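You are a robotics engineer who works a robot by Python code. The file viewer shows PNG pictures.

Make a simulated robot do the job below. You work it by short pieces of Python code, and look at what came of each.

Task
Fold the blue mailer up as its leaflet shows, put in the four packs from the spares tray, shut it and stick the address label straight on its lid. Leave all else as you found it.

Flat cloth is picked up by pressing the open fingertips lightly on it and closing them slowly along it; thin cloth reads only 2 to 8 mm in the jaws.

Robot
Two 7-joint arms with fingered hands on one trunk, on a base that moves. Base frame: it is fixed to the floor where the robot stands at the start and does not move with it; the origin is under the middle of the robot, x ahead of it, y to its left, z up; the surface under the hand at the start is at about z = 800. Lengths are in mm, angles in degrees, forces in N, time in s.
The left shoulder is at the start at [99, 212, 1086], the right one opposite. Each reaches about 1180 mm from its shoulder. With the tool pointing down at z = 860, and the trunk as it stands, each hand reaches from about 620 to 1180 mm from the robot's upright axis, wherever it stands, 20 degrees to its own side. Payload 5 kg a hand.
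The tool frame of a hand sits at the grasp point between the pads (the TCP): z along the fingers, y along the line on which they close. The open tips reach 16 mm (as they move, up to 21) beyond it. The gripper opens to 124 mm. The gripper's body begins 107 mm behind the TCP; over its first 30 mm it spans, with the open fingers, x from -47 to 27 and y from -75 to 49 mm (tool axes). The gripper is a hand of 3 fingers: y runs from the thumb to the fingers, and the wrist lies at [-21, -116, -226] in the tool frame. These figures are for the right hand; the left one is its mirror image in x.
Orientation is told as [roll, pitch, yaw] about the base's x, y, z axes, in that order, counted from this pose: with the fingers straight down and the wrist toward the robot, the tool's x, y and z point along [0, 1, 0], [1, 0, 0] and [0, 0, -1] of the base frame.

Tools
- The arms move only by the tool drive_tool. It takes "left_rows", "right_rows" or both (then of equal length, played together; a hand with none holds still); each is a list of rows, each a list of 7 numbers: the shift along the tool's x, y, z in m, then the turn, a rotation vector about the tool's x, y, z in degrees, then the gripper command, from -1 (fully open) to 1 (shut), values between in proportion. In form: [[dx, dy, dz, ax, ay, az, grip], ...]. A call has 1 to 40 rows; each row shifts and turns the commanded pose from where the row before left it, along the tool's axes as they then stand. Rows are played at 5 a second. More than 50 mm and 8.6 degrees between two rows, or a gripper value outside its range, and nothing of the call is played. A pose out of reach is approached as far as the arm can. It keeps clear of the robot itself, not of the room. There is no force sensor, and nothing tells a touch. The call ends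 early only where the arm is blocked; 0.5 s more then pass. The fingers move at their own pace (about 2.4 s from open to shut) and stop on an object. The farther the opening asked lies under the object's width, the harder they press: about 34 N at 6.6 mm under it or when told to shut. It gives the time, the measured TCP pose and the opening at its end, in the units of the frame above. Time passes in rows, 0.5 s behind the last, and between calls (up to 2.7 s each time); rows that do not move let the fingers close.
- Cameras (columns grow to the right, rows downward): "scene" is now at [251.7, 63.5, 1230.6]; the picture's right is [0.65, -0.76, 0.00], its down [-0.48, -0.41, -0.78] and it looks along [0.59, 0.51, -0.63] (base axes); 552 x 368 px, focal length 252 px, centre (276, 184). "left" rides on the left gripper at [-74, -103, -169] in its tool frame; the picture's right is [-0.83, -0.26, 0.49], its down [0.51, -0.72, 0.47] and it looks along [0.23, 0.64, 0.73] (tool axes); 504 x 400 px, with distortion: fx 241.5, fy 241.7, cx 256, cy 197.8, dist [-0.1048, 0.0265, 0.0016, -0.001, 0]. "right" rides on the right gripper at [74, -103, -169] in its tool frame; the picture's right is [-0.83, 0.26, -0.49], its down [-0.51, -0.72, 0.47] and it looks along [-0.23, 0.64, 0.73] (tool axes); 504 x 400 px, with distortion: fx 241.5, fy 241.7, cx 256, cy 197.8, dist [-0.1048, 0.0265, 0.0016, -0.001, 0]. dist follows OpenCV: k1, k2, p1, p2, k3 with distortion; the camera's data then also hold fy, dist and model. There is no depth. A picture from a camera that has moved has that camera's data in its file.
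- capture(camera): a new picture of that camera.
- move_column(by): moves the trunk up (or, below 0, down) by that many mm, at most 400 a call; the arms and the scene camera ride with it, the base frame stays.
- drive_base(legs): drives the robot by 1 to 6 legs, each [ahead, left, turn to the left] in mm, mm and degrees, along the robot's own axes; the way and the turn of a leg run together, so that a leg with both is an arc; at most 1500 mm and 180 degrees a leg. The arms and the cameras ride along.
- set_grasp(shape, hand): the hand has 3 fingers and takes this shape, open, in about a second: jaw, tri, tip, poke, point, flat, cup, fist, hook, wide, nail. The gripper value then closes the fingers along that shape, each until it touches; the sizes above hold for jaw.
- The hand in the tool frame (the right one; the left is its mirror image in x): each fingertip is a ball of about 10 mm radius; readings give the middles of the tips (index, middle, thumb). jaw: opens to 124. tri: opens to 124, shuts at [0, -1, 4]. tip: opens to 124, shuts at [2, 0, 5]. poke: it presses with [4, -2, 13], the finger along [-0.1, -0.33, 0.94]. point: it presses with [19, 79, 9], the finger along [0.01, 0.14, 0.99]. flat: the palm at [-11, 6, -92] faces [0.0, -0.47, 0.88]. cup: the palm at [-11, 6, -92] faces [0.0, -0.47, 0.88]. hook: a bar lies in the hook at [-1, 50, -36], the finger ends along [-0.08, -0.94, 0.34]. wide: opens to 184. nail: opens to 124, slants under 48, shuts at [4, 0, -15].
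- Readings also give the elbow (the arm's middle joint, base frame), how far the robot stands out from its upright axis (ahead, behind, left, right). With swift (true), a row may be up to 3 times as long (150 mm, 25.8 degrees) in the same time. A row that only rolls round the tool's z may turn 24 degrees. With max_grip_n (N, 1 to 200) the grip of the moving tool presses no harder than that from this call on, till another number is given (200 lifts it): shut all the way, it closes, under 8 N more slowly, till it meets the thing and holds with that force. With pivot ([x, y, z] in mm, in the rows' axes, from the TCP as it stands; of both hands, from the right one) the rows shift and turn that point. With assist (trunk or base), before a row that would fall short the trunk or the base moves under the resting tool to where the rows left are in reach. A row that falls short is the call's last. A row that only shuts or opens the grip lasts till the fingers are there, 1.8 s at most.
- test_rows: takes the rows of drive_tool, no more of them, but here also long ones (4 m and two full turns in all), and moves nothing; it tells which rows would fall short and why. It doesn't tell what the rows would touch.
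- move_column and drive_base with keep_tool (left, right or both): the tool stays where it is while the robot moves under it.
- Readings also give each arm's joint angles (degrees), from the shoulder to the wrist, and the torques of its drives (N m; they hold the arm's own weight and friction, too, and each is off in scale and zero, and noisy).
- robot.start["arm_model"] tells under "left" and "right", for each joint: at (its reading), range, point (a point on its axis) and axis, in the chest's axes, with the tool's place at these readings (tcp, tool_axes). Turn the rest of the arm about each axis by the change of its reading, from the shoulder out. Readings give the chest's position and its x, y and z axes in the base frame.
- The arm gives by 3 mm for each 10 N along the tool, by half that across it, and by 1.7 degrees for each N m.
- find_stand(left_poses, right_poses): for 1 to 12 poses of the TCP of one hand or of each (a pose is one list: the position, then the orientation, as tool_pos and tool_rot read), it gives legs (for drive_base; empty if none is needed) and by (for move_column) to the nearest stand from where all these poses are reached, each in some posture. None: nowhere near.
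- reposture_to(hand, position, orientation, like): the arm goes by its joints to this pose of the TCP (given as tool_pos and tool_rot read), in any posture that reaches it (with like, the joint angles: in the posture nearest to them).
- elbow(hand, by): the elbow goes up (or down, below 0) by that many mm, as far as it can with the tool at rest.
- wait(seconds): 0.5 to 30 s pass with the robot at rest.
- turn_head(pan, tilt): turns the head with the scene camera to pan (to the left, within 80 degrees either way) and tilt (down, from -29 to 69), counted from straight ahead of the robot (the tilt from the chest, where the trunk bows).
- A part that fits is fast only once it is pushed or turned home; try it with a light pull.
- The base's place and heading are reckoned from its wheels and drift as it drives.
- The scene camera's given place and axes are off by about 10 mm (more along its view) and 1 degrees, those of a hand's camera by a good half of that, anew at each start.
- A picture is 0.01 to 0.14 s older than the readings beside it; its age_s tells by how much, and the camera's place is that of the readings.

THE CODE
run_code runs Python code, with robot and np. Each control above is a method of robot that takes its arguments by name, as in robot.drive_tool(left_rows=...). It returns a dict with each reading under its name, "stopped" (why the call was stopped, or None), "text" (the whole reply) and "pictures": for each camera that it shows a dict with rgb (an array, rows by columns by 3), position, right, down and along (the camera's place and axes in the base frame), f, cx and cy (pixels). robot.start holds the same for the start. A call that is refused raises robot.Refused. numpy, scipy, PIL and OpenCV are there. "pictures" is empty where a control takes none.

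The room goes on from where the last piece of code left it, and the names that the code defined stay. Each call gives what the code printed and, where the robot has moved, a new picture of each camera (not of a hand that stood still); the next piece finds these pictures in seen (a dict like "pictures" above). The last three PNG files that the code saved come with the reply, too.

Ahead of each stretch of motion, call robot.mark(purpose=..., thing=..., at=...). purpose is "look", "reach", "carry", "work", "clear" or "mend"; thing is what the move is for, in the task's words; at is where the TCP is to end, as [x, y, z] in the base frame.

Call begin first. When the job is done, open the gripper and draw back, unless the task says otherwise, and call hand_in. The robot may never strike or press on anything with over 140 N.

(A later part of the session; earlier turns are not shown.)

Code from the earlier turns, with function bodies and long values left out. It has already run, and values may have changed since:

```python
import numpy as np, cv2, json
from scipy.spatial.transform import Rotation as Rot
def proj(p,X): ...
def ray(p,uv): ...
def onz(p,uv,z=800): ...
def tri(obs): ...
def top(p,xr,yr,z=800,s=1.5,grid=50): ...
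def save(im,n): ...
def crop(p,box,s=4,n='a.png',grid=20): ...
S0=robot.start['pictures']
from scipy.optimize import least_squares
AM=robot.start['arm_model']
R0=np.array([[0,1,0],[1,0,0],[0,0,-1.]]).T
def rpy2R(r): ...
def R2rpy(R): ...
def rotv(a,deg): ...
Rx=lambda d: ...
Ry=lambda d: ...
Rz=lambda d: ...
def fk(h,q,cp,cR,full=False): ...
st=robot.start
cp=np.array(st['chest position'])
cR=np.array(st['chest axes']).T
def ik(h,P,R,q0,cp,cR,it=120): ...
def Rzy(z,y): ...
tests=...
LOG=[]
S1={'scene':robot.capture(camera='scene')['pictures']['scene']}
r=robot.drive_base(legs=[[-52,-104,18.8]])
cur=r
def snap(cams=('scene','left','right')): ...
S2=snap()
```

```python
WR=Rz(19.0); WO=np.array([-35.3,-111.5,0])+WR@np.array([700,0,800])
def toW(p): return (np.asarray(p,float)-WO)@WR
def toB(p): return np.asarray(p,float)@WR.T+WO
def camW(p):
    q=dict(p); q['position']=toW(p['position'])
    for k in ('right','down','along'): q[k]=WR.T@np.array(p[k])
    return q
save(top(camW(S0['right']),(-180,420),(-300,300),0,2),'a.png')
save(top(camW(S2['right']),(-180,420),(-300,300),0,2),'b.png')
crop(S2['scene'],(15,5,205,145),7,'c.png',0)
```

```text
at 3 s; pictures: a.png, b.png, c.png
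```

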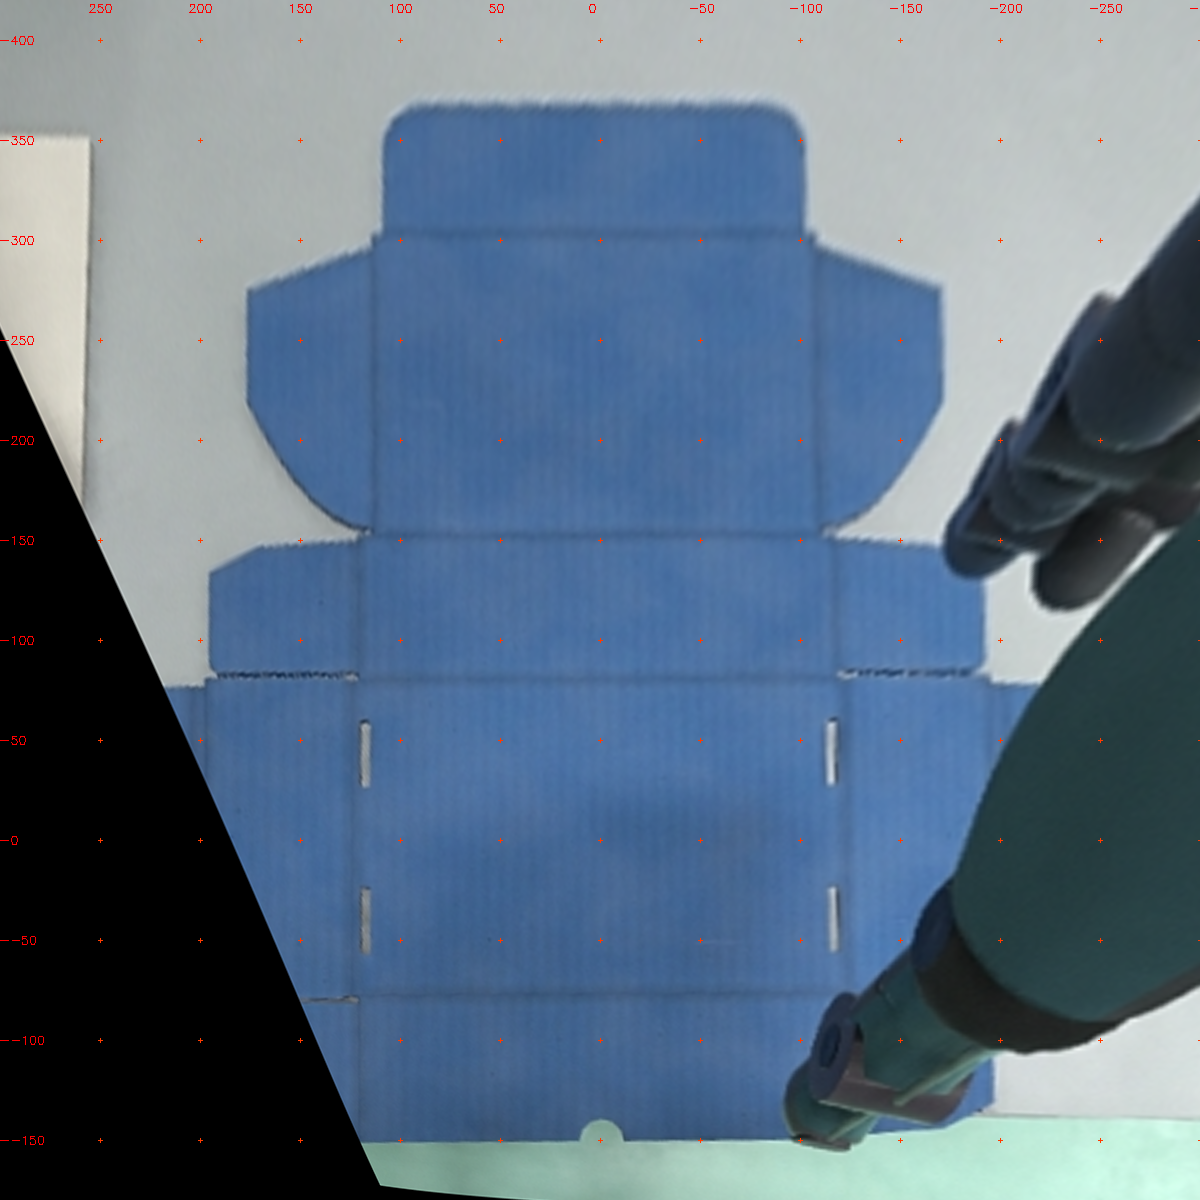

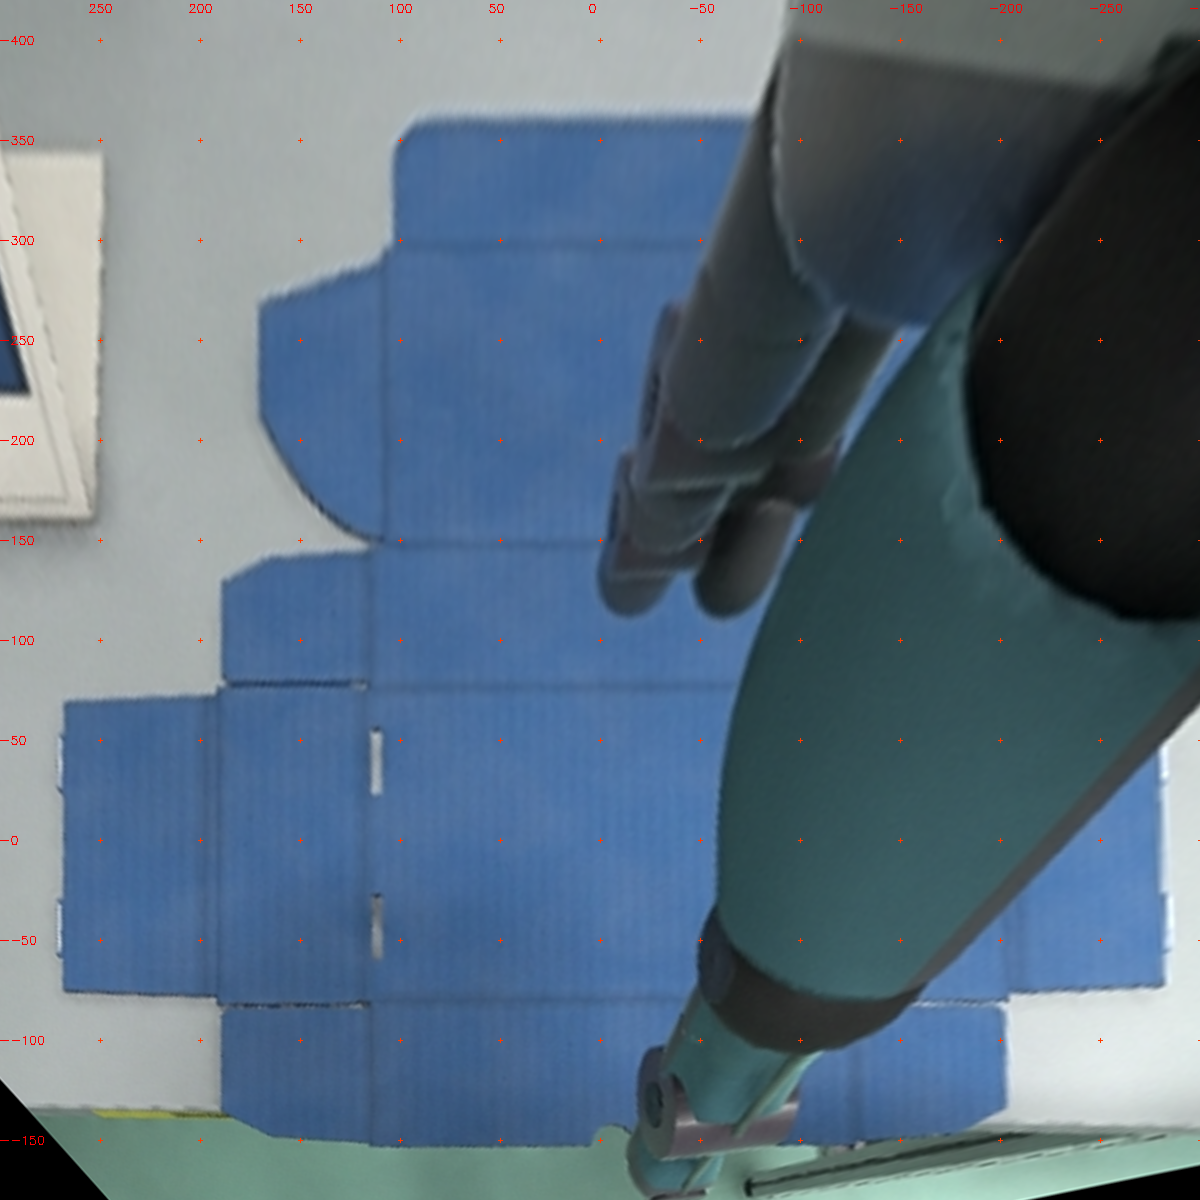

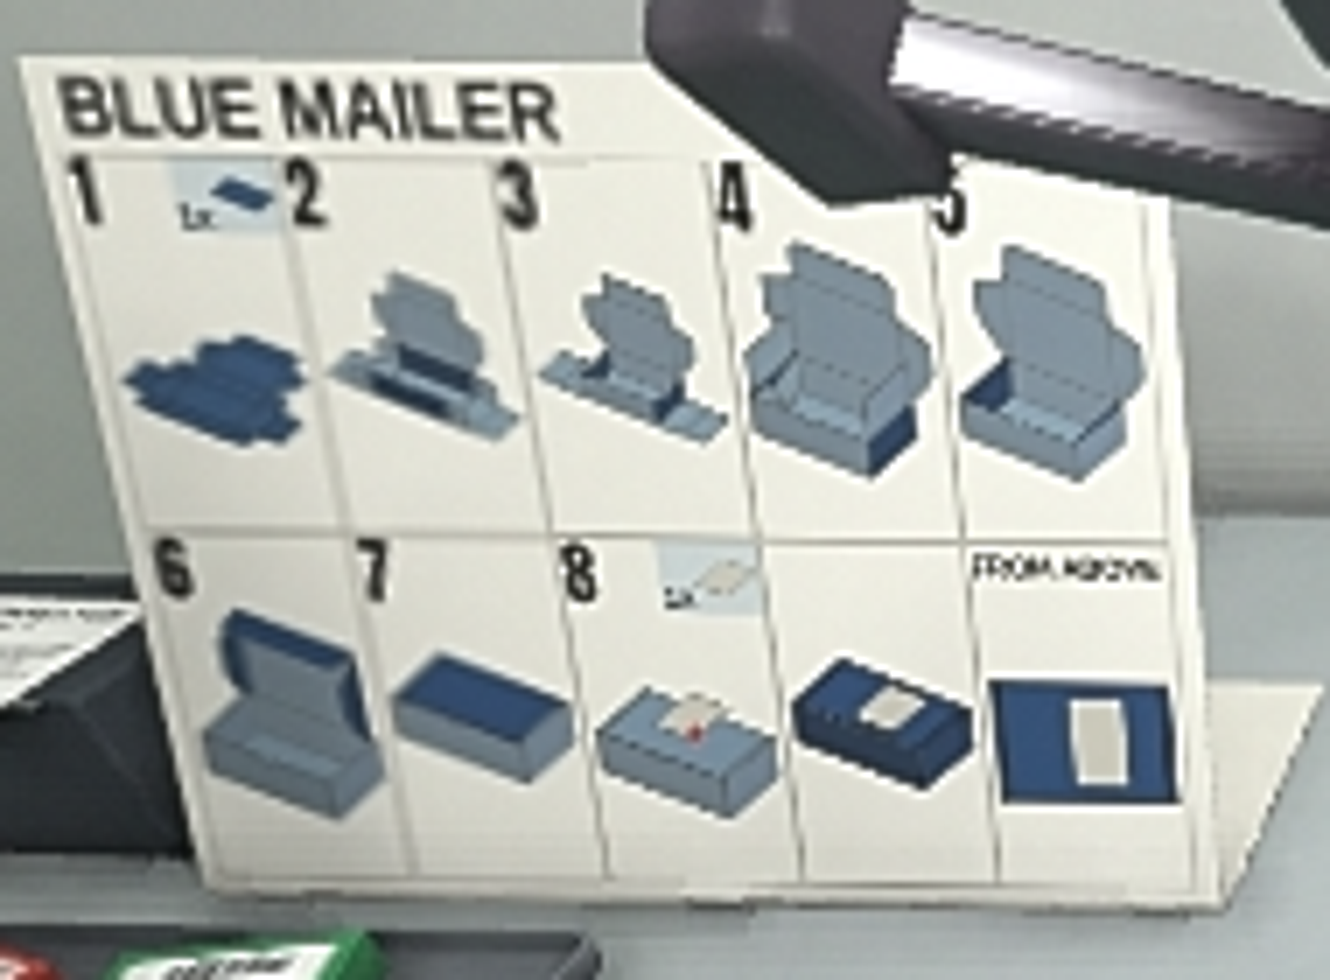

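```python
DIM=dict(a=79,b=123,H=73,bw=119.5,ear=195,lidL=150,lw=111,dust=174,tuck=65,tw=105,so=196,st=203,si=273,ia=72.5)
def panels(D=None):
    D=D or DIM; a,b,H,bw,ear,lw=[D[k] for k in('a','b','H','bw','ear','lw')]
    x1=a+H; x2=x1+D['lidL']; x3=x2+D['tuck']; tw=D['tw']; du=D['dust']
    P={}
    P['base']=(None,None,None,[(-a,-b),(a,-b),(a,b),(-a,b)])
    P['F']=('base',(-a,0),(0,1,0),[(-a,-bw),(-a,bw),(-x1,bw),(-x1,-bw)])
    P['B']=('base',(a,0),(0,-1,0),[(a,-bw),(x1,-bw),(x1,bw),(a,bw)])
    P['lid']=('B',(x1,0),(0,-1,0),[(x1,-lw),(x2,-lw),(x2,lw),(x1,lw)])
    P['T']=('lid',(x2,0),(0,-1,0),[(x2,-tw),(x3-16,-tw),(x3-5,-tw+5),(x3,-tw+16),(x3,tw-16),(x3-5,tw-5),(x3-16,tw),(x2,tw)])
    for n,s in (('L',1),('R',-1)):
        ax=(s,0,0)
        for w,f in (('F',-1),('B',1)):
            P['e'+w+n]=(w,(0,s*bw),ax,[(f*(a+3),s*bw),(f*(a+3),s*ear),(f*(x1-19),s*ear),(f*(x1-6),s*(ear-24)),(f*(x1-2),s*bw)])
        P['d'+n]=('lid',(0,s*lw),ax,[(x1+2,s*lw),(x1+7,s*(lw+15)),(x1+20,s*(lw+31)),(x1+40,s*(lw+47)),(x1+67,s*du),(x2-27,s*du),(x2-6,s*lw)])
        P['o'+n]=('base',(0,s*b),ax,[(-a+1,s*b),(a-1,s*b),(a-1,s*D['so']),(-a+1,s*D['so'])])
        P['s'+n]=('o'+n,(0,s*D['so']),ax,[(-a+4,s*D['so']),(a-4,s*D['so']),(a-4,s*D['st']),(-a+4,s*D['st'])])
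        P['i'+n]=('s'+n,(0,s*D['st']),ax,[(-a+4,s*D['st']),(a-4,s*D['st']),(D['ia'],s*D['si']),(-D['ia'],s*D['si'])])
    return P
def mailer(ang={},pose=(0,0,0),z=2,D=None):
    P=panels(D); T={}; out={}
    for n,(par,pt,ax,poly) in P.items():
        if par is None: R=Rz(pose[2]); t=np.array([pose[0],pose[1],z],float)
        else:
            Rp,tp=T[par]; Ri=rotv(ax,ang.get(n,0)); p=np.array([pt[0],pt[1],0.])
            R=Rp@Ri; t=tp+Rp@(p-Ri@p)
        T[n]=(R,t); out[n]=np.c_[np.array(poly,float),np.zeros(len(poly))]@R.T+t
    return out,T
CAL={c:np.zeros(6) for c in('scene','left','right')}
def calcam(p,c,cal=None,odo=None):
    v=(cal or CAL)[c]; q=camW(p); M=np.c_[q['right'],q['down'],q['along']]
    q['position']=q['position']+M@v[3:]; M=M@Rot.from_rotvec(np.radians(v[:3])).as_matrix()
    if odo is not None:
        R=Rz(odo[2]); M=R@M; q['position']=R@q['position']+[odo[0],odo[1],0]
    q['right'],q['down'],q['along']=M.T
    if c=='scene': q['cx']=p['cx']-.5;q['cy']=p['cy']-.5
    return q
def flatsegs(D):
    a,b,H,bw,ear,lw=[D[k] for k in('a','b','H','bw','ear','lw')]
    x1=a+H; x2=x1+D['lidL']; x3=x2+D['tuck']; tw=D['tw']; du=D['dust']; S=[]
    S.append(('e',(x3,-80),(x3,80),(1,0)))
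    for x in(-a,a,x1,x2): S.append(('c',(x,-100),(x,100),(1,0)))
    for s in(1,-1):
        S.append(('e',(-x1,s*20),(-x1,s*110),(-1,0)))
        S.append(('e',(x2+8,s*tw),(x3-20,s*tw),(0,s)))
        S.append(('e',(x1+72,s*du),(x2-32,s*du),(0,s)))
        for f in(1,-1):
            S.append(('e',(f*(a+12),s*ear),(f*(x1-24),s*ear),(0,s)))
            S.append(('e',(f*(a-4.3),s*(D['st']+8)),(f*(D['ia']+.3),s*(D['si']-8)),(f,0)))
            S.append(('c',(f*(a+8),s*bw),(f*(x1-8),s*bw),(0,s)))
        S.append(('e',(-20,s*D['si']),(20,s*D['si']),(0,s)))
        S.append(('c',(-18,s*b),(18,s*b),(0,s)))
        S.append(('c',(x1+15,s*lw),(x2-15,s*lw),(0,s)))
    pts=[];ns=[];ty=[]
    for t,p,q,n in S:
        for u in np.linspace(0,1,6): pts.append(np.array(p)*(1-u)+np.array(q)*u); ns.append(n); ty.append(t)
    return np.array(pts),np.array(ns,float),np.array(ty)
def samp(im,uv):
    uv=uv.astype(np.float32); return cv2.remap(im,uv[...,0],uv[...,1],cv2.INTER_LINEAR,borderValue=np.nan)
def place(pts,pose,z): return np.c_[pts,np.zeros(len(pts))]@Rz(pose[2]).T+[pose[0],pose[1],z]
def findedges(cam,pose,z,D,rng=8):
    pts,ns,ty=flatsegs(D); im=cam['rgb'].astype(np.float32); lum=im.mean(2); 
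    obs=[]
    for i in range(len(pts)):
        o=np.arange(-rng-4,rng+4.01,.25); tg=np.array([-ns[i][1],ns[i][0]])
        G=np.array([proj(cam,place(pts[i]+o[:,None]*ns[i]+k*tg,pose,z)) for k in(-3,-1.5,0,1.5,3)])
        if G.min()<2 or G[...,0].max()>im.shape[1]-3 or G[...,1].max()>im.shape[0]-3: continue
        c=samp(im,G).mean(0); l=c.mean(1); bl=(c[:,2]-c[:,0])/(l+1)
        if ty[i]=='e':
            if bl[:6].min()<0.45 or bl[-6:].max()>0.3 or l[-6:].mean()<l[:6].mean()+15: continue
            g=np.convolve(np.gradient(c[:,0]),np.ones(7)/7,'same'); k=np.argmax(g[8:-8])+8
        else:
            if bl.min()<0.4: continue
            g=np.convolve(l,np.ones(5)/5,'same'); g=(np.roll(g,12)+np.roll(g,-12))/2-g; k=np.argmax(g[16:-16])+16
            if g[k]<2.5: continue
        obs.append((i,G[2,k]))
    return obs
views=[(S0['scene'],'scene',0),(S0['right'],'right',0),(S0['left'],'left',0),(S1['scene'],'scene',0),(S2['scene'],'scene',1),(S2['right'],'right',1),(S2['left'],'left',1)]
def overlay(cam,ang={},pose=(0,0,0),box=None,s=2,names=None,z=2,extra=None):
    H_,W_=cam['rgb'].shape[:2]; box=box or (0,0,W_,H_)
    im=np.ascontiguousarray(crop(cam,box,s,None)); M,_=mailer(ang,pose,z)
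    for n,pl in M.items():
        if names and n not in names: continue
        pp=np.concatenate([np.linspace(pl[i],pl[(i+1)%len(pl)],8) for i in range(len(pl))]); uv=proj(cam,pp)
        if uv.min()<-3000 or abs(uv).max()>3000: continue
        cv2.polylines(im,[((uv-box[:2]+.5)*s*16).astype(np.int32)],True,(255,220,0),1,cv2.LINE_AA,4)
    if extra is not None:
        for u in proj(cam,np.array(extra,float)): cv2.drawMarker(im,tuple(((u-box[:2]+.5)*s).astype(int)),(255,0,0),0,9,1)
    return im
# per-view pose first
OBS=[]
for (p,c,o),ps in zip(views,[(20,-5,0),(1,0,0),(8,3,0),(28,-10,0),(28,-10,0),(-2,-5,0),(5,0,0)]):
    cam=calcam(p,c); pose=np.array(ps,float); z=0.
    for rng in(12,8,5):
        ob=findedges(cam,pose,z,DIM,rng); pts,ns,ty=flatsegs(DIM); I=[i for i,_ in ob]; UV=np.array([u for _,u in ob])
        def f(x):
            g=(onz(cam,UV,x[3])-[x[0],x[1],x[3]])@Rz(x[2]); return np.r_[((g[:,:2]-pts[I])*ns[I]).sum(1),x[3]*0.02]
        s_=least_squares(f,np.r_[pose,z],loss='soft_l1'); pose=s_.x[:3]; z=s_.x[3]
    OBS.append((I,UV)); print(c,len(I),s_.x.round(1),np.median(abs(s_.fun)).round(2))
```

```text
scene 150 [15.1 -4.6 -0.   3.7] 1.14
right 122 [ 1.7  0.7  0.4 -0.2] 0.47
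left 76 [11.5  0.2  0.8 -3.7] 1.24
scene 140 [ 18.3 -12.1   0.2   5.7] 0.84
scene 133 [18.4 -8.8 -0.1  5.2] 0.89
right 115 [-2.9 -5.1  0.4  1.2] 0.94
left 52 [12.1  1.6  1.4 -7.5] 1.02
at 3 s; pictures: none, as the robot has not moved
```

```python
keys=list(DIM)
def unpack(x):
    cal={'scene':x[0:6],'left':x[6:12],'right':x[12:18]}
    return cal,x[18:21],x[21],x[22:25],dict(zip(keys,x[25:25+len(keys)]))
D0=dict(DIM)
def res(x):
    cal,pose,z,odo,D=unpack(x); pts,ns,ty=flatsegs(D); out=[]
    for (p,c,o),(I,UV) in zip(views,OBS):
        cam=calcam(p,c,cal,None if o else odo)
        P0=place(pts[I],pose,z); tg=np.c_[-ns[I][:,1],ns[I][:,0]]
        u0=proj(cam,P0);u1=proj(cam,place(pts[I]+tg,pose,z)); t=u1-u0;t/=np.linalg.norm(t,axis=1,keepdims=True)
        out.append(((UV-u0)[:,0]*t[:,1]-(UV-u0)[:,1]*t[:,0])/0.4)
    out+= [cal['scene']/[.7,.7,.7,6,6,10],cal['left']/[.4,.4,.4,3.5,3.5,6],cal['right']/[.4,.4,.4,3.5,3.5,6],[(z-2)/3],odo/[4,4,.5],[(D[k]-D0[k])/3 for k in keys]]
    return np.concatenate(out)
x0=np.r_[np.zeros(18),0,-5,0,2,0,0,0,[DIM[k] for k in keys]]
s_=least_squares(res,x0,loss='soft_l1'); cal,pose,z,odo,D=unpack(s_.x)
np.set_printoptions(suppress=True,precision=2,linewidth=150)
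print(cal,pose,z,odo,{k:round(v,1) for k,v in D.items()},np.median(abs(s_.fun))*.4)
print(np.sqrt(np.diag(np.linalg.inv(s_.jac.T@s_.jac))))
CAL.update(cal); DIM.update({k:float(v) for k,v in D.items()}); POSE=pose.copy(); ODO0=odo
save(overlay(calcam(S2['right'],'right'),{},POSE,z=z),'a.png')
save(overlay(calcam(S2['scene'],'scene'),{},POSE,(140,80,420,250),4,z=z),'b.png')
```

```text
{'scene': array([-0.59, -0.2 , -0.66,  2.43,  0.56, -4.17]), 'left': array([ 0.52,  0.49, -0.47,  0.13, -2.87, -1.5 ]), 'right': array([1.16, 0.34, 0.01, 5.94, 0.86, 8.08])} [12.25 -9.91  0.73] 1.336371072151315 [ 0.33  0.05 -0.02] {'a': np.float64(79.3), 'b': np.float64(123.2), 'H': np.float64(72.5), 'bw': np.float64(119.9), 'ear': np.float64(194.7), 'lidL': np.float64(154.4), 'lw': np.float64(111.4), 'dust': np.float64(175.7), 'tuck': np.float64(67.1), 'tw': np.float64(107.2), 'so': np.float64(196.0), 'st': np.float64(203.0), 'si': np.float64(274.2), 'ia': np.float64(74.6)} 0.24114181841149718
[0.06 0.21 0.19 0.89 2.05 1.68 0.2  0.21 0.23 2.56 2.75 3.11 0.16 0.15 0.2  2.3  1.87 1.81 2.29 2.86 0.27 2.61 0.46 0.44 0.04 0.36 0.53 0.36 0.52
 0.82 0.89 0.5  0.76 0.7  0.5  3.   3.   1.16 0.38]
at 3 s; pictures: a.png, b.png
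```

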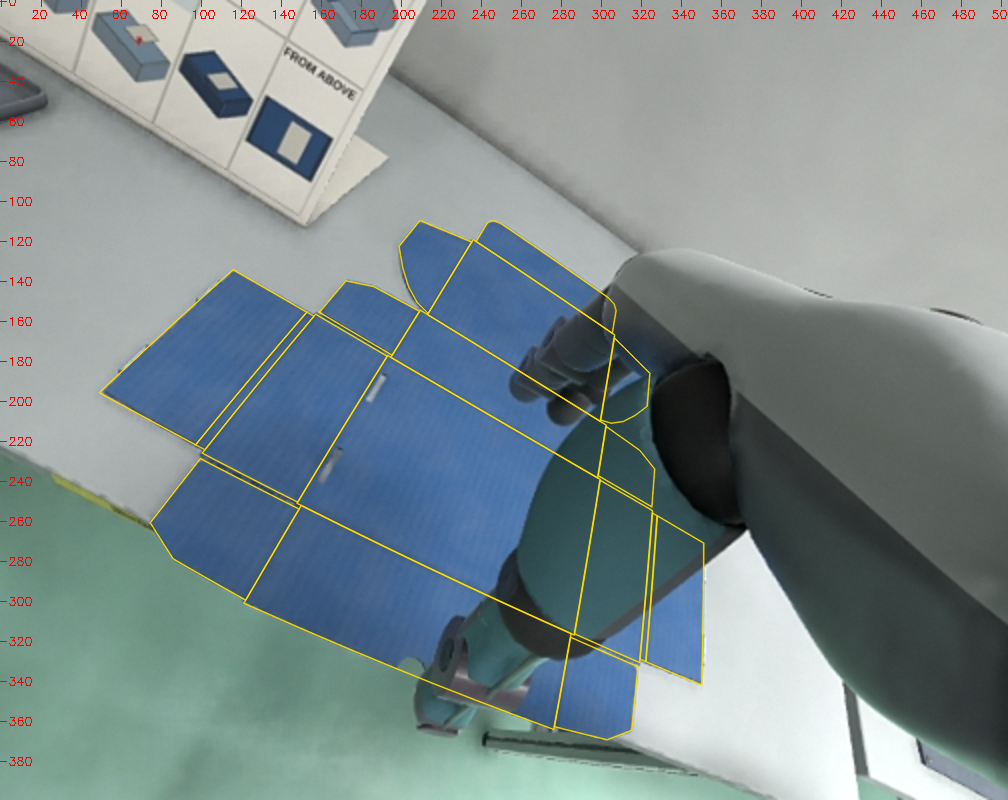

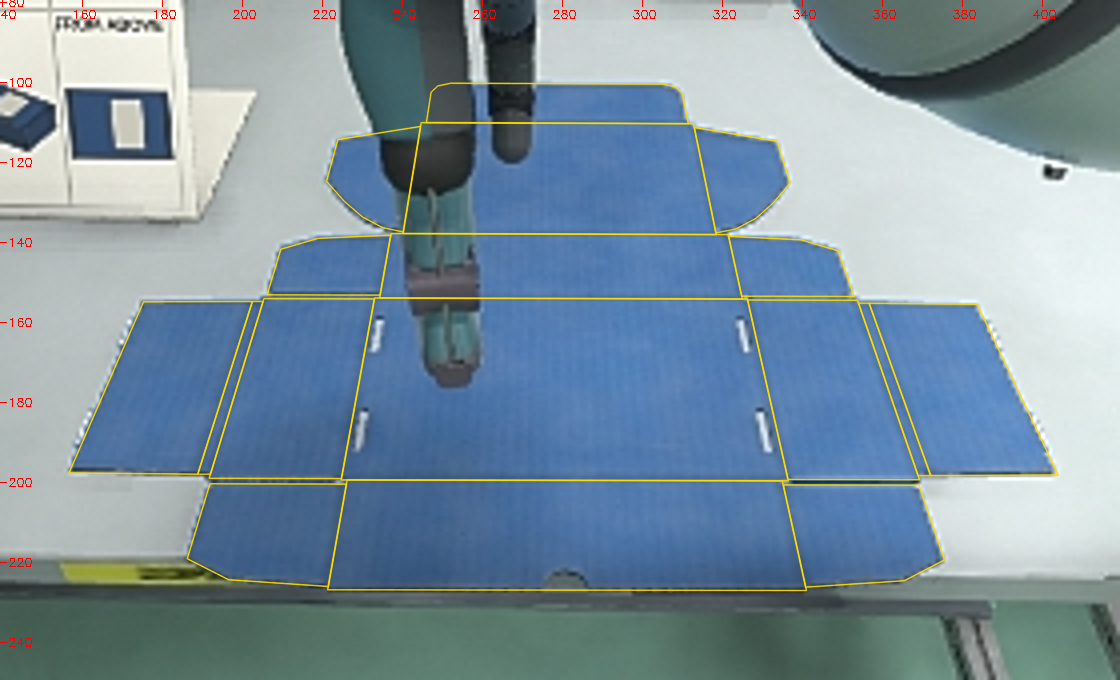

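```python
from scipy.spatial.transform import Slerp
def meas(h,r=None):
    r=r or cur; return toW(r[h+'_tool_pos']),WR.T@rpy2R(r[h+'_tool_rot'])
CMD={h:list(meas(h))+[-1.0] for h in('left','right')}
def chest(r=None):
    r=r or cur; return toW(r['chest position']),WR.T@np.array(r['chest axes']).T
def angle(Ra,Rb): return np.degrees(np.linalg.norm(Rot.from_matrix(Ra.T@Rb).as_rotvec()))
def seg(a,b,step=40,dstep=7.5,n=None):
    n=n or max(1,int(np.ceil(max(np.linalg.norm(np.array(b[0])-a[0])/step,angle(a[1],b[1])/dstep)-1e-6)))
    sl=Slerp([0,1],Rot.from_matrix([a[1],b[1]]))
    return [[np.array(a[0])*(1-u)+np.array(b[0])*u,sl(u).as_matrix(),a[2]*(1-u)+b[2]*u] for u in np.arange(1,n+1)/n]
def path(h,wps,start=None,smooth=0):
    a=start or CMD[h]; out=[]; a0=a
    for w in wps:
        b=[np.array(w[0],float),a[1] if w[1] is None else w[1],a[2] if len(w)<3 or w[2] is None else w[2]]
        out+=seg(a,b,*(w[3:])); a=b
    for _ in range(smooth):
        f=[a0]+out
        for i in range(1,len(f)-1):
            out[i-1]=[(f[i-1][0]+2*f[i][0]+f[i+1][0])/4,Rot.from_matrix([f[i-1][1],f[i][1],f[i][1],f[i+1][1]]).mean().as_matrix(),f[i][2]]
    return out
def torows(a,ps):
    rows=[]
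    for b in ps:
        rows.append([float(v) for v in np.r_[a[1].T@(b[0]-a[0])/1000,np.degrees(Rot.from_matrix(a[1].T@b[1]).as_rotvec()),np.clip(b[2],-1,1)]]); a=b
    return rows
def pad(L,R):
    n=max(len(L or []),len(R or [])); d={}
    for h,ps in(('left',L),('right',R)):
        if ps: d[h]=list(ps)+[ps[-1]]*(n-len(ps))
    return n,d
def status(r=None):
    r=r or cur; print('t',r['t'],'stopped',r['stopped'])
    for h in('left','right'):
        p,R=meas(h,r); print(h,'W',p.round(1),'err',(p-CMD[h][0]).round(1),'rot err',np.degrees(Rot.from_matrix(R@CMD[h][1].T).as_rotvec()).round(1),'open',r[h+'_opening'],'q',np.round(r[h+'_joint angles']),'elb',toW(r[h+'_elbow']).round(0))
def go(L=None,R=None,quiet=False,**kw):
    global cur
    n,d=pad(L,R)
    for i in range(0,n,40):
        rows={h+'_rows':torows(CMD[h],ps[i:i+40]) for h,ps in d.items()}
        r=robot.drive_tool(**rows,**kw); cur=r; LOG.append(r)
        for h,ps in d.items(): CMD[h]=list(ps[i:i+40][-1])
        if r['stopped']: print('STOPPED',r['text']); break
    if not quiet: status()
    return r
def test(L=None,R=None):
    n,d=pad(L,R); r=robot.test_rows(**{h+'_rows':torows(CMD[h],ps[:40]) for h,ps in d.items()}); print(n,'rows:',r['text'])
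def mark(pu,th,p): robot.mark(purpose=pu,thing=th,at=[float(round(v)) for v in toB(p)])
def follow(h,ps,q=None,every=4):
    q=q if q is not None else cur[h+'_joint angles']; cp,cR=chest()
    for i,b in enumerate(ps):
        q,e1,e2,m=ik(h,b[0],b[1],q,cp,cR,40)
        if i%every==0 or i==len(ps)-1 or e1>2: print(i,q.round(0),round(e1,1),round(e2,1),round(m),'elb',fk(h,q,cp,cR,True)[2][3].round(0))
    return q
def bl(p): return Rz(POSE[2])@np.array(p,float)+[POSE[0],POSE[1],0]
cs=calcam(S2['scene'],'scene'); cr=calcam(S2['right'],'right')
print('table edge',onz(cs,[(100,218.6),(160,219.8),(400,224),(500,226)],0))
pr,Rr=meas('right'); tips=np.array(cur['right_fingertips'])@Rr.T+pr
save(overlay(cs,{},POSE,(225,95,285,185),10,names=['x'],extra=tips),'a.png')
save(overlay(cr,{},POSE,(190,140,320,380),5,names=['x'],extra=tips),'b.png')
RH=Ry(-15)@Rz(-90)@R0
print(RH)
for yaw in (0,30):
    RF=Rz(yaw)@Ry(-55)@R0; print(RF[:,2])
    pF=np.array([-175,-70,15])-RF@[0,-72,2.6]
    follow('right',path('right',[(pF,RF)]))
follow('left',path('left',[([20,50,40],RH)]))
```

```text
table edge [[-123.48  360.86    0.  ]
 [-124.68  236.79   -0.  ]
 [-127.92 -253.72    0.  ]
 [-129.88 -455.39    0.  ]]
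[[ 0.97  0.    0.26]
 [ 0.   -1.    0.  ]
 [ 0.26  0.   -0.97]]
[ 0.82  0.   -0.57]
0 [ 136.   33.  -84.  134.   60. -100.   98.] 0.0 0.0 10 elb [-184. -438.  363.]
3 [ 132.   36.  -96.  144.   29. -107.  105.] 33.2 4.1 0 elb [-191. -461.  322.]
4 [ 123.   37.  -97.  144.   12. -112.  100.] 57.1 7.1 0 elb [-198. -473.  260.]
5 [ 106.   40.  -90.  144.  -10. -112.   86.] 71.0 8.9 0 elb [-235. -492.  151.]
6 [  82.   42.  -78.  144.  -31. -103.   72.] 75.3 9.0 0 elb [-321. -505.   30.]
7 [ 64.  43. -68. 144. -46. -89.  67.] 67.5 7.6 0 elb [-414. -513.  -37.]
[ 0.71  0.41 -0.57]
0 [134.  34. -82. 134.  60. -98.  94.] 0.0 0.0 10 elb [-186. -447.  347.]
3 [122.  44. -84. 144.  29. -91.  90.] 37.7 4.2 0 elb [-230. -516.  262.]
4 [113.  48. -82. 144.  17. -87.  86.] 70.2 7.5 0 elb [-262. -544.  212.]
5 [103.  53. -80. 144.   4. -80.  82.] 95.0 9.5 0 elb [-308. -572.  168.]
6 [ 93.  58. -77. 144.  -8. -70.  80.] 106.2 10.1 0 elb [-359. -598.  137.]
7 [ 83.  62. -74. 144. -21. -60.  82.] 99.1 9.0 0 elb [-408. -617.  118.]
8 [ 73.  65. -71. 144. -36. -51.  88.] 74.5 6.6 0 elb [-450. -630.  107.]
0 [  7.  70.  67. 120.  86. -92.   7.] 0.0 0.0 23 elb [-648.  675.  167.]
4 [ -2.  79.  60. 127.  91. -73.   2.] 0.0 0.0 17 elb [-622.  689.  228.]
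8 [ -1.  97.  43. 128.  94. -51.  -5.] 0.0 0.0 16 elb [-527.  685.  337.]
12 [-17. 119.  49. 123. 100. -34. -18.] 0.0 0.0 21 elb [-379.  618.  420.]
16 [-36. 135.  65. 111. 107. -35. -39.] 0.0 0.0 12 elb [-247.  526.  382.]
at 3 s; pictures: a.png, b.png
```

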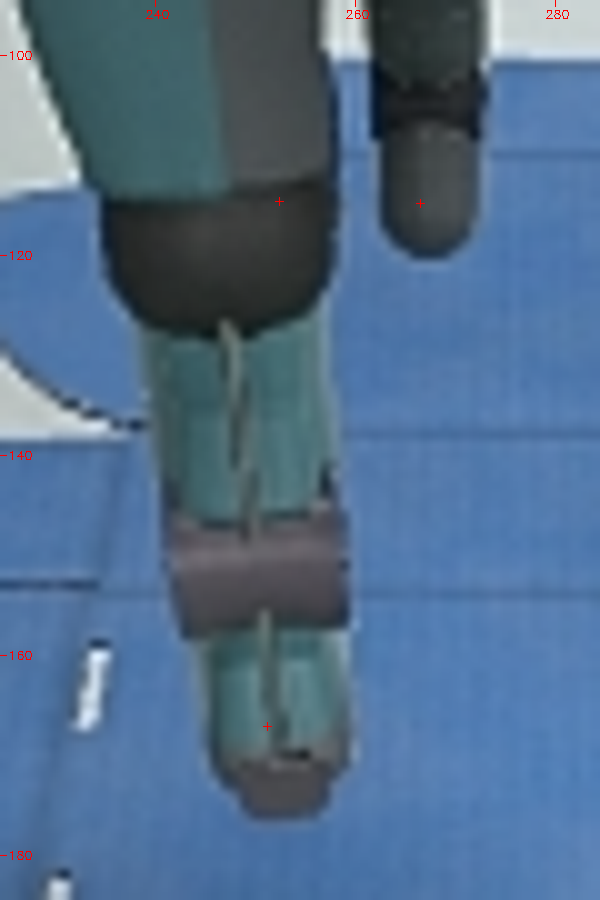

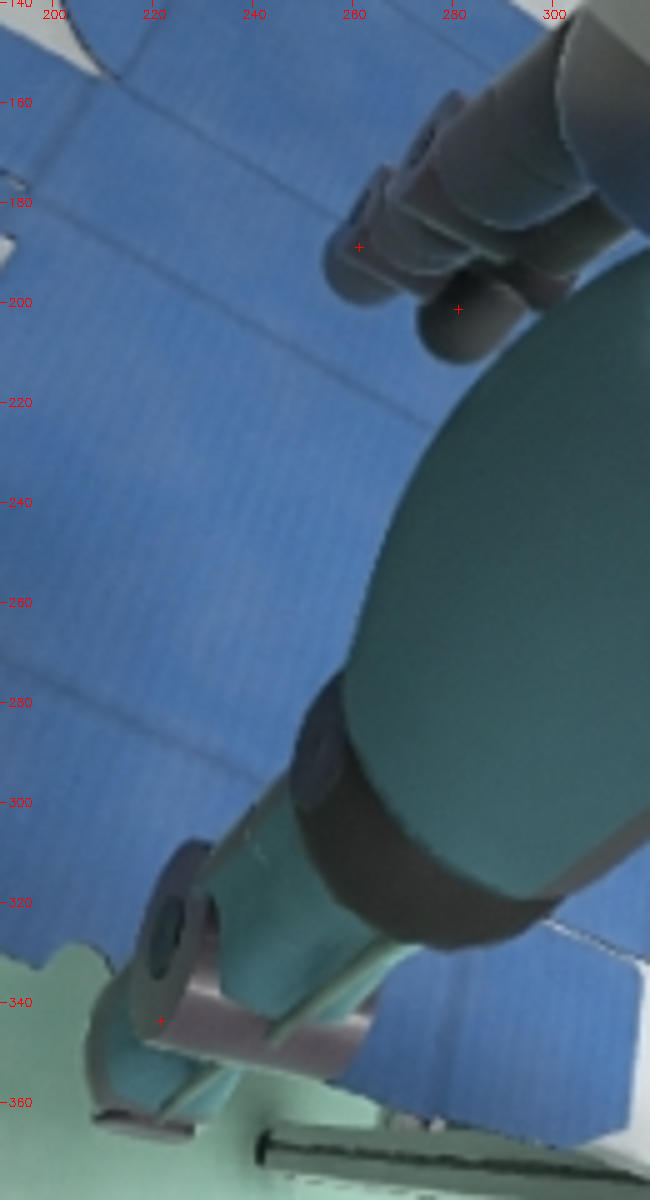

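```python
mark('reach','blue mailer',CMD['right'][0])
cur=robot.move_column(by=120,keep_tool='both'); status(); print(chest(),cur['head pan, tilt'])
for h in CMD: CMD[h][:2]=meas(h)
for yaw,tl in ((0,55),(20,50)):
    RF=Rz(yaw)@Ry(-tl)@R0; print(RF[:,2])
    pF=np.array([-160,-50,15])-RF@[0,-72,2.6]
    follow('right',path('right',[(pF,RF)]))
follow('left',path('left',[([20,50,40],RH)]))
```

```text
t 6.0 stopped None
left W [-208.8  627.   235.4] err [-0.1  1.7 -0.9] rot err [0. 0. 0.] open 123.6 q [ 15.  57.  52. 119.  71. -96.   2.] elb [-658.  632.  168.]
right W [-98.6  35.  190.2] err [-1.4  0.8  0. ] rot err [0.  0.1 0. ] open 123.8 q [ 106.   29.  -74.  129.   48. -106.   87.] elb [-194. -414.  307.]
(array([-635.37,    2.18,  410.8 ]), array([[ 0.87,  0.  ,  0.5 ],
       [-0.  ,  1.  , -0.  ],
       [-0.5 ,  0.  ,  0.87]])) [0.1, 45.0]
[ 0.82  0.   -0.57]
0 [117.  33. -89. 133.  44. -98.  97.] 0.0 0.0 11 elb [-197. -437.  378.]
4 [  88.   38.  -88.  142.  -12. -104.   86.] 0.0 0.0 2 elb [-278. -476.  192.]
7 [ 45.  39. -64. 137. -57. -75.  75.] 0.0 0.0 7 elb [-501. -487.   28.]
[ 0.72  0.26 -0.64]
0 [115.  34. -87. 133.  44. -96.  94.] 0.0 0.0 11 elb [-202. -445.  366.]
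4 [ 88.  45. -85. 143.  -5. -85.  83.] 0.0 0.0 1 elb [-308. -523.  212.]
7 [ 59.  52. -72. 139. -42. -59.  84.] 0.0 0.0 5 elb [-454. -568.  128.]
0 [  1.  63.  55. 121.  77. -84.   3.] 0.0 0.0 23 elb [-691.  653.  223.]
4 [ -4.  75.  42. 127.  80. -64.  -0.] 0.0 0.0 17 elb [-652.  682.  303.]
8 [ -6. 105.  23. 126.  84. -31.  -2.] 0.0 0.0 18 elb [-509.  672.  493.]
12 [-30. 125.  40. 119.  91. -20. -15.] 0.0 0.0 22 elb [-347.  591.  524.]
16 [-48. 140.  57. 105. 106. -25. -44.] 0.0 0.0 7 elb [-236.  498.  459.]
at 6 s; pictures: scene
```

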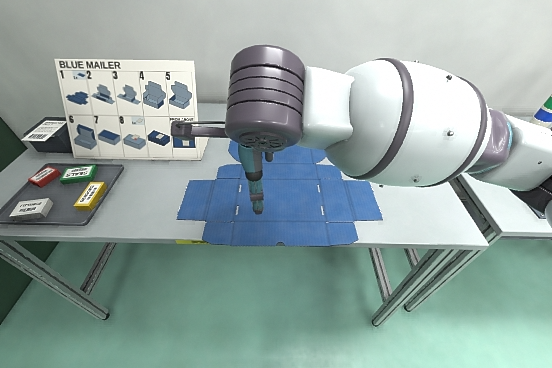

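```python
RF=Rz(5)@Ry(-50)@R0; TH=np.array([-0.2,-71.8,2.6])
pF=np.array([-163,-55,-6])-RF@TH
pr_=path('right',[([-70,0,150],Rz(3)@Ry(-22)@R0,-1,30,6),(pF+[0,0,45],RF,-1,30,6),(pF,RF,-1,15)],smooth=2)
test(R=pr_)
mark('reach','blue mailer: front wall',pF)
go(R=pr_)
cp,cR=chest()
pH=np.array([15,60,70.])
for q0 in([90,50,60,100,100,-70,40],[70,60,50,100,100,-70,-40],[90,50,-60,100,100,-70,-40]):
    q,e1,e2,m=ik('left',pH,RH,q0,cp,cR); print(q.round(0),e1,e2,m,fk('left',q,cp,cR,True)[2][3].round(0))
print(AM['left']['axis'],AM['right']['axis'])
```

```text
12 rows: every row is in reach
right fingertips at the last pose, as now bent (base frame): [[573.0, 57.0, 903.0], [584.0, 35.0, 904.0], [491.0, 11.0, 795.0]]
t 8.8 stopped None
left W [-209.   626.4  234.3] err [-0.2 -0.7 -1.1] rot err [0. 0. 0.] open 123.6 q [ 15.  57.  52. 119.  71. -96.   2.] elb [-658.  631.  170.]
right W [-117.9  -51.6   51.3] err [ 1.1 -0.7  0.6] rot err [ 0.  -0.1 -0.1] open 123.9 q [  88.   45. -108.  137.  -42.  -94.   99.] elb [-317. -528.  201.]
[ 81.  40. -52. 107.  76. -69. -42.] 1.1718571004216928e-13 1.78039804497111e-14 37.1487428923685 [-304.  498.  178.]
[ 83.  41. -55. 107.  78. -67. -42.] 3.7382922181353437e-13 2.5582924782863117e-14 37.14863056302866 [-301.  506.  192.]
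[ 90.  44. -64. 107.  81. -62. -40.] 1.1718571004216928e-13 1.2809909931289928e-14 37.1482706778214 [-293.  521.  230.]
[[0.0, -1.0, 0.0], [0.9286, 0.0, 0.3711], [-0.1432, -0.9226, 0.3582], [0.9758, -0.1921, -0.1047], [-0.0824, 0.1209, -0.9892], [-0.0359, -0.9923, -0.1183], [-0.9571, 0.0001, 0.2897]] [[0.0, -1.0, 0.0], [0.4827, 0.0, -0.8758], [0.7873, -0.4382, 0.4339], [-0.6026, -0.3972, 0.6922], [-0.3894, 0.9034, 0.1794], [0.2895, -0.0648, 0.955], [0.957, -0.0005, -0.2902]]
at 9 s; pictures: scene, right
```

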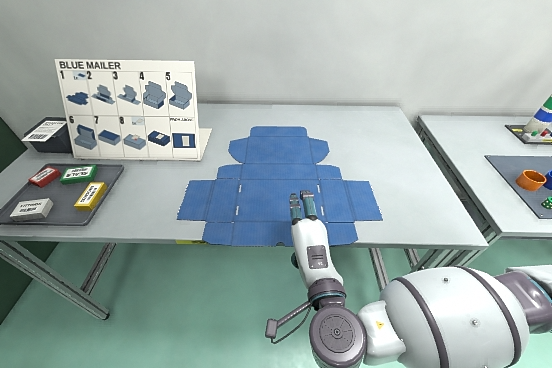

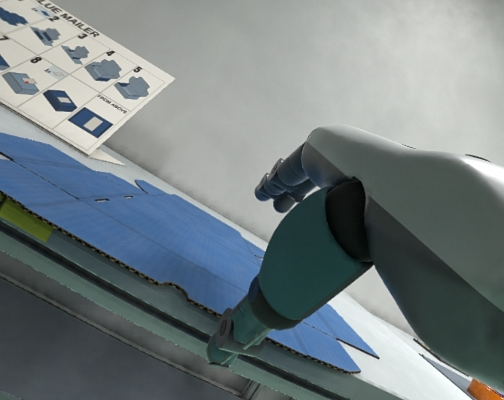

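```python
S3=snap(); qa=np.array(cur['left_joint angles'])
for qb in ([90,44,-64,107,81,-62,-40],[75,38,-44,107,72,-72,-43]):
  qb,_,_,_=ik('left',pH,RH,qb,cp,cR,20)
  for u in np.linspace(0,1,7):
    P,R,pts,_=fk('left',qa*(1-u)+qb*u,cp,cR,True); print(P.round(0),R[:,2].round(2),pts[3].round(0))
  print(qb)
save(overlay(calcam(S3['right'],'right'),{},POSE,(0,130,420,400),3,z=1.3),'a.png')
```

```text
[-208.  627.  236.] [ 0.  0. -1.] [-658.  632.  170.]
[-133.  543.  187.] [ 0.02 -0.05 -1.  ] [-600.  617.  143.]
[-67. 439. 154.] [ 0.06 -0.08 -1.  ] [-535.  600.  130.]
[-19. 326. 134.] [ 0.09 -0.09 -0.99] [-469.  581.  132.]
[  8. 216. 119.] [ 0.14 -0.09 -0.99] [-403.  561.  150.]
[ 16. 123.  99.] [ 0.19 -0.06 -0.98] [-344.  541.  183.]
[15. 60. 70.] [ 0.26  0.   -0.97] [-293.  521.  230.]
[ 89.77  43.88 -63.92 106.85  81.13 -61.56 -40.43]
[-208.  627.  236.] [ 0.  0. -1.] [-658.  632.  170.]
[-150.  561.  178.] [-0.   -0.04 -1.  ] [-611.  613.  135.]
[-92. 475. 135.] [ 0.01 -0.06 -1.  ] [-556.  590.  111.]
[-42. 372. 107.] [ 0.05 -0.06 -1.  ] [-496.  565.   99.]
[ -6. 263.  92.] [ 0.1  -0.05 -0.99] [-432.  537.  100.]
[ 12. 155.  82.] [ 0.17 -0.03 -0.98] [-369.  508.  116.]
[15. 60. 70.] [ 0.26  0.   -0.97] [-311.  478.  146.]
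[ 76.56  36.66 -45.14 106.85  73.37 -74.54 -43.59]
at 9 s; pictures: a.png
```

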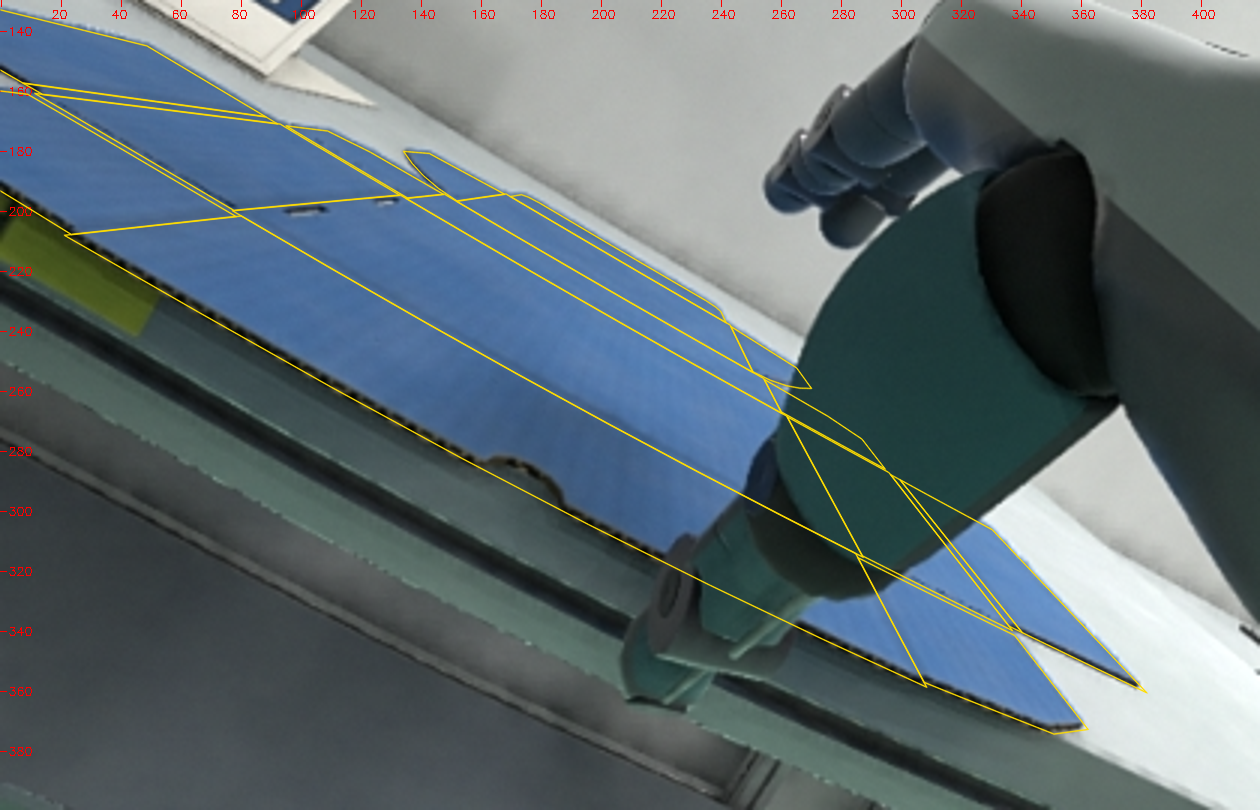

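```python
def repo(h,p,R,like):
    global cur
    cur=robot.reposture_to(hand=h,position=[float(v) for v in toB(p)],orientation=[float(v) for v in R2rpy(WR@R)],like=[float(v) for v in like])
    CMD[h][0]=np.array(p,float);CMD[h][1]=R; status()
mark('reach','blue mailer: hold the floor panel',pH)
repo('left',pH,RH,[89.8,43.9,-63.9,106.9,81.1,-61.6,-40.4])
S4=snap()
```

```text
t 13.6 stopped None
left W [14.5 61.  69.6] err [-0.5  1.  -0.4] rot err [ 0.  0. -0.] open 123.6 q [ 88.  43. -62. 107.  81. -63. -41.] elb [-295.  518.  220.]
right W [-118.   -51.7   51. ] err [ 1.  -0.7  0.3] rot err [-0.1 -0.1 -0.2] open 123.9 q [  89.   45. -109.  137.  -42.  -94.   99.] elb [-312. -522.  199.]
at 14 s; pictures: scene, left
```

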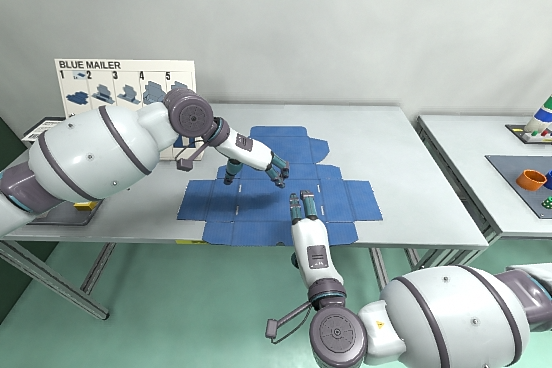

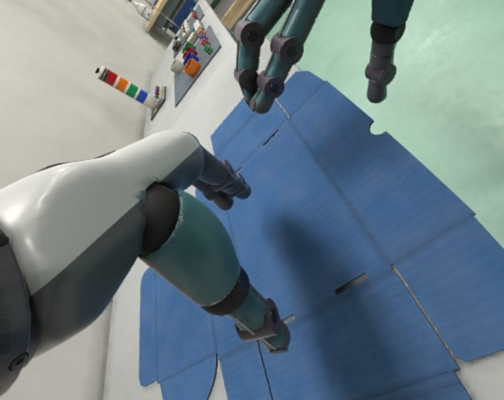

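```python
def tipsW(h,r=None):
    r=r or cur; p,R=meas(h,r); return np.array(r[h+'_fingertips'])@R.T+p
allt=np.r_[tipsW('left'),tipsW('right')]
cl=calcam(S4['left'],'left'); cs=calcam(S4['scene'],'scene')
save(overlay(cl,{},POSE,(190,0,430,220),5,z=2,extra=allt),'a.png')
save(overlay(cs,{},POSE,(210,140,340,270),8,z=2,extra=allt),'b.png')
save(overlay(cl,{},POSE,None,2,z=2,extra=allt),'c.png')
```

```text
at 14 s; pictures: a.png, b.png, c.png
```

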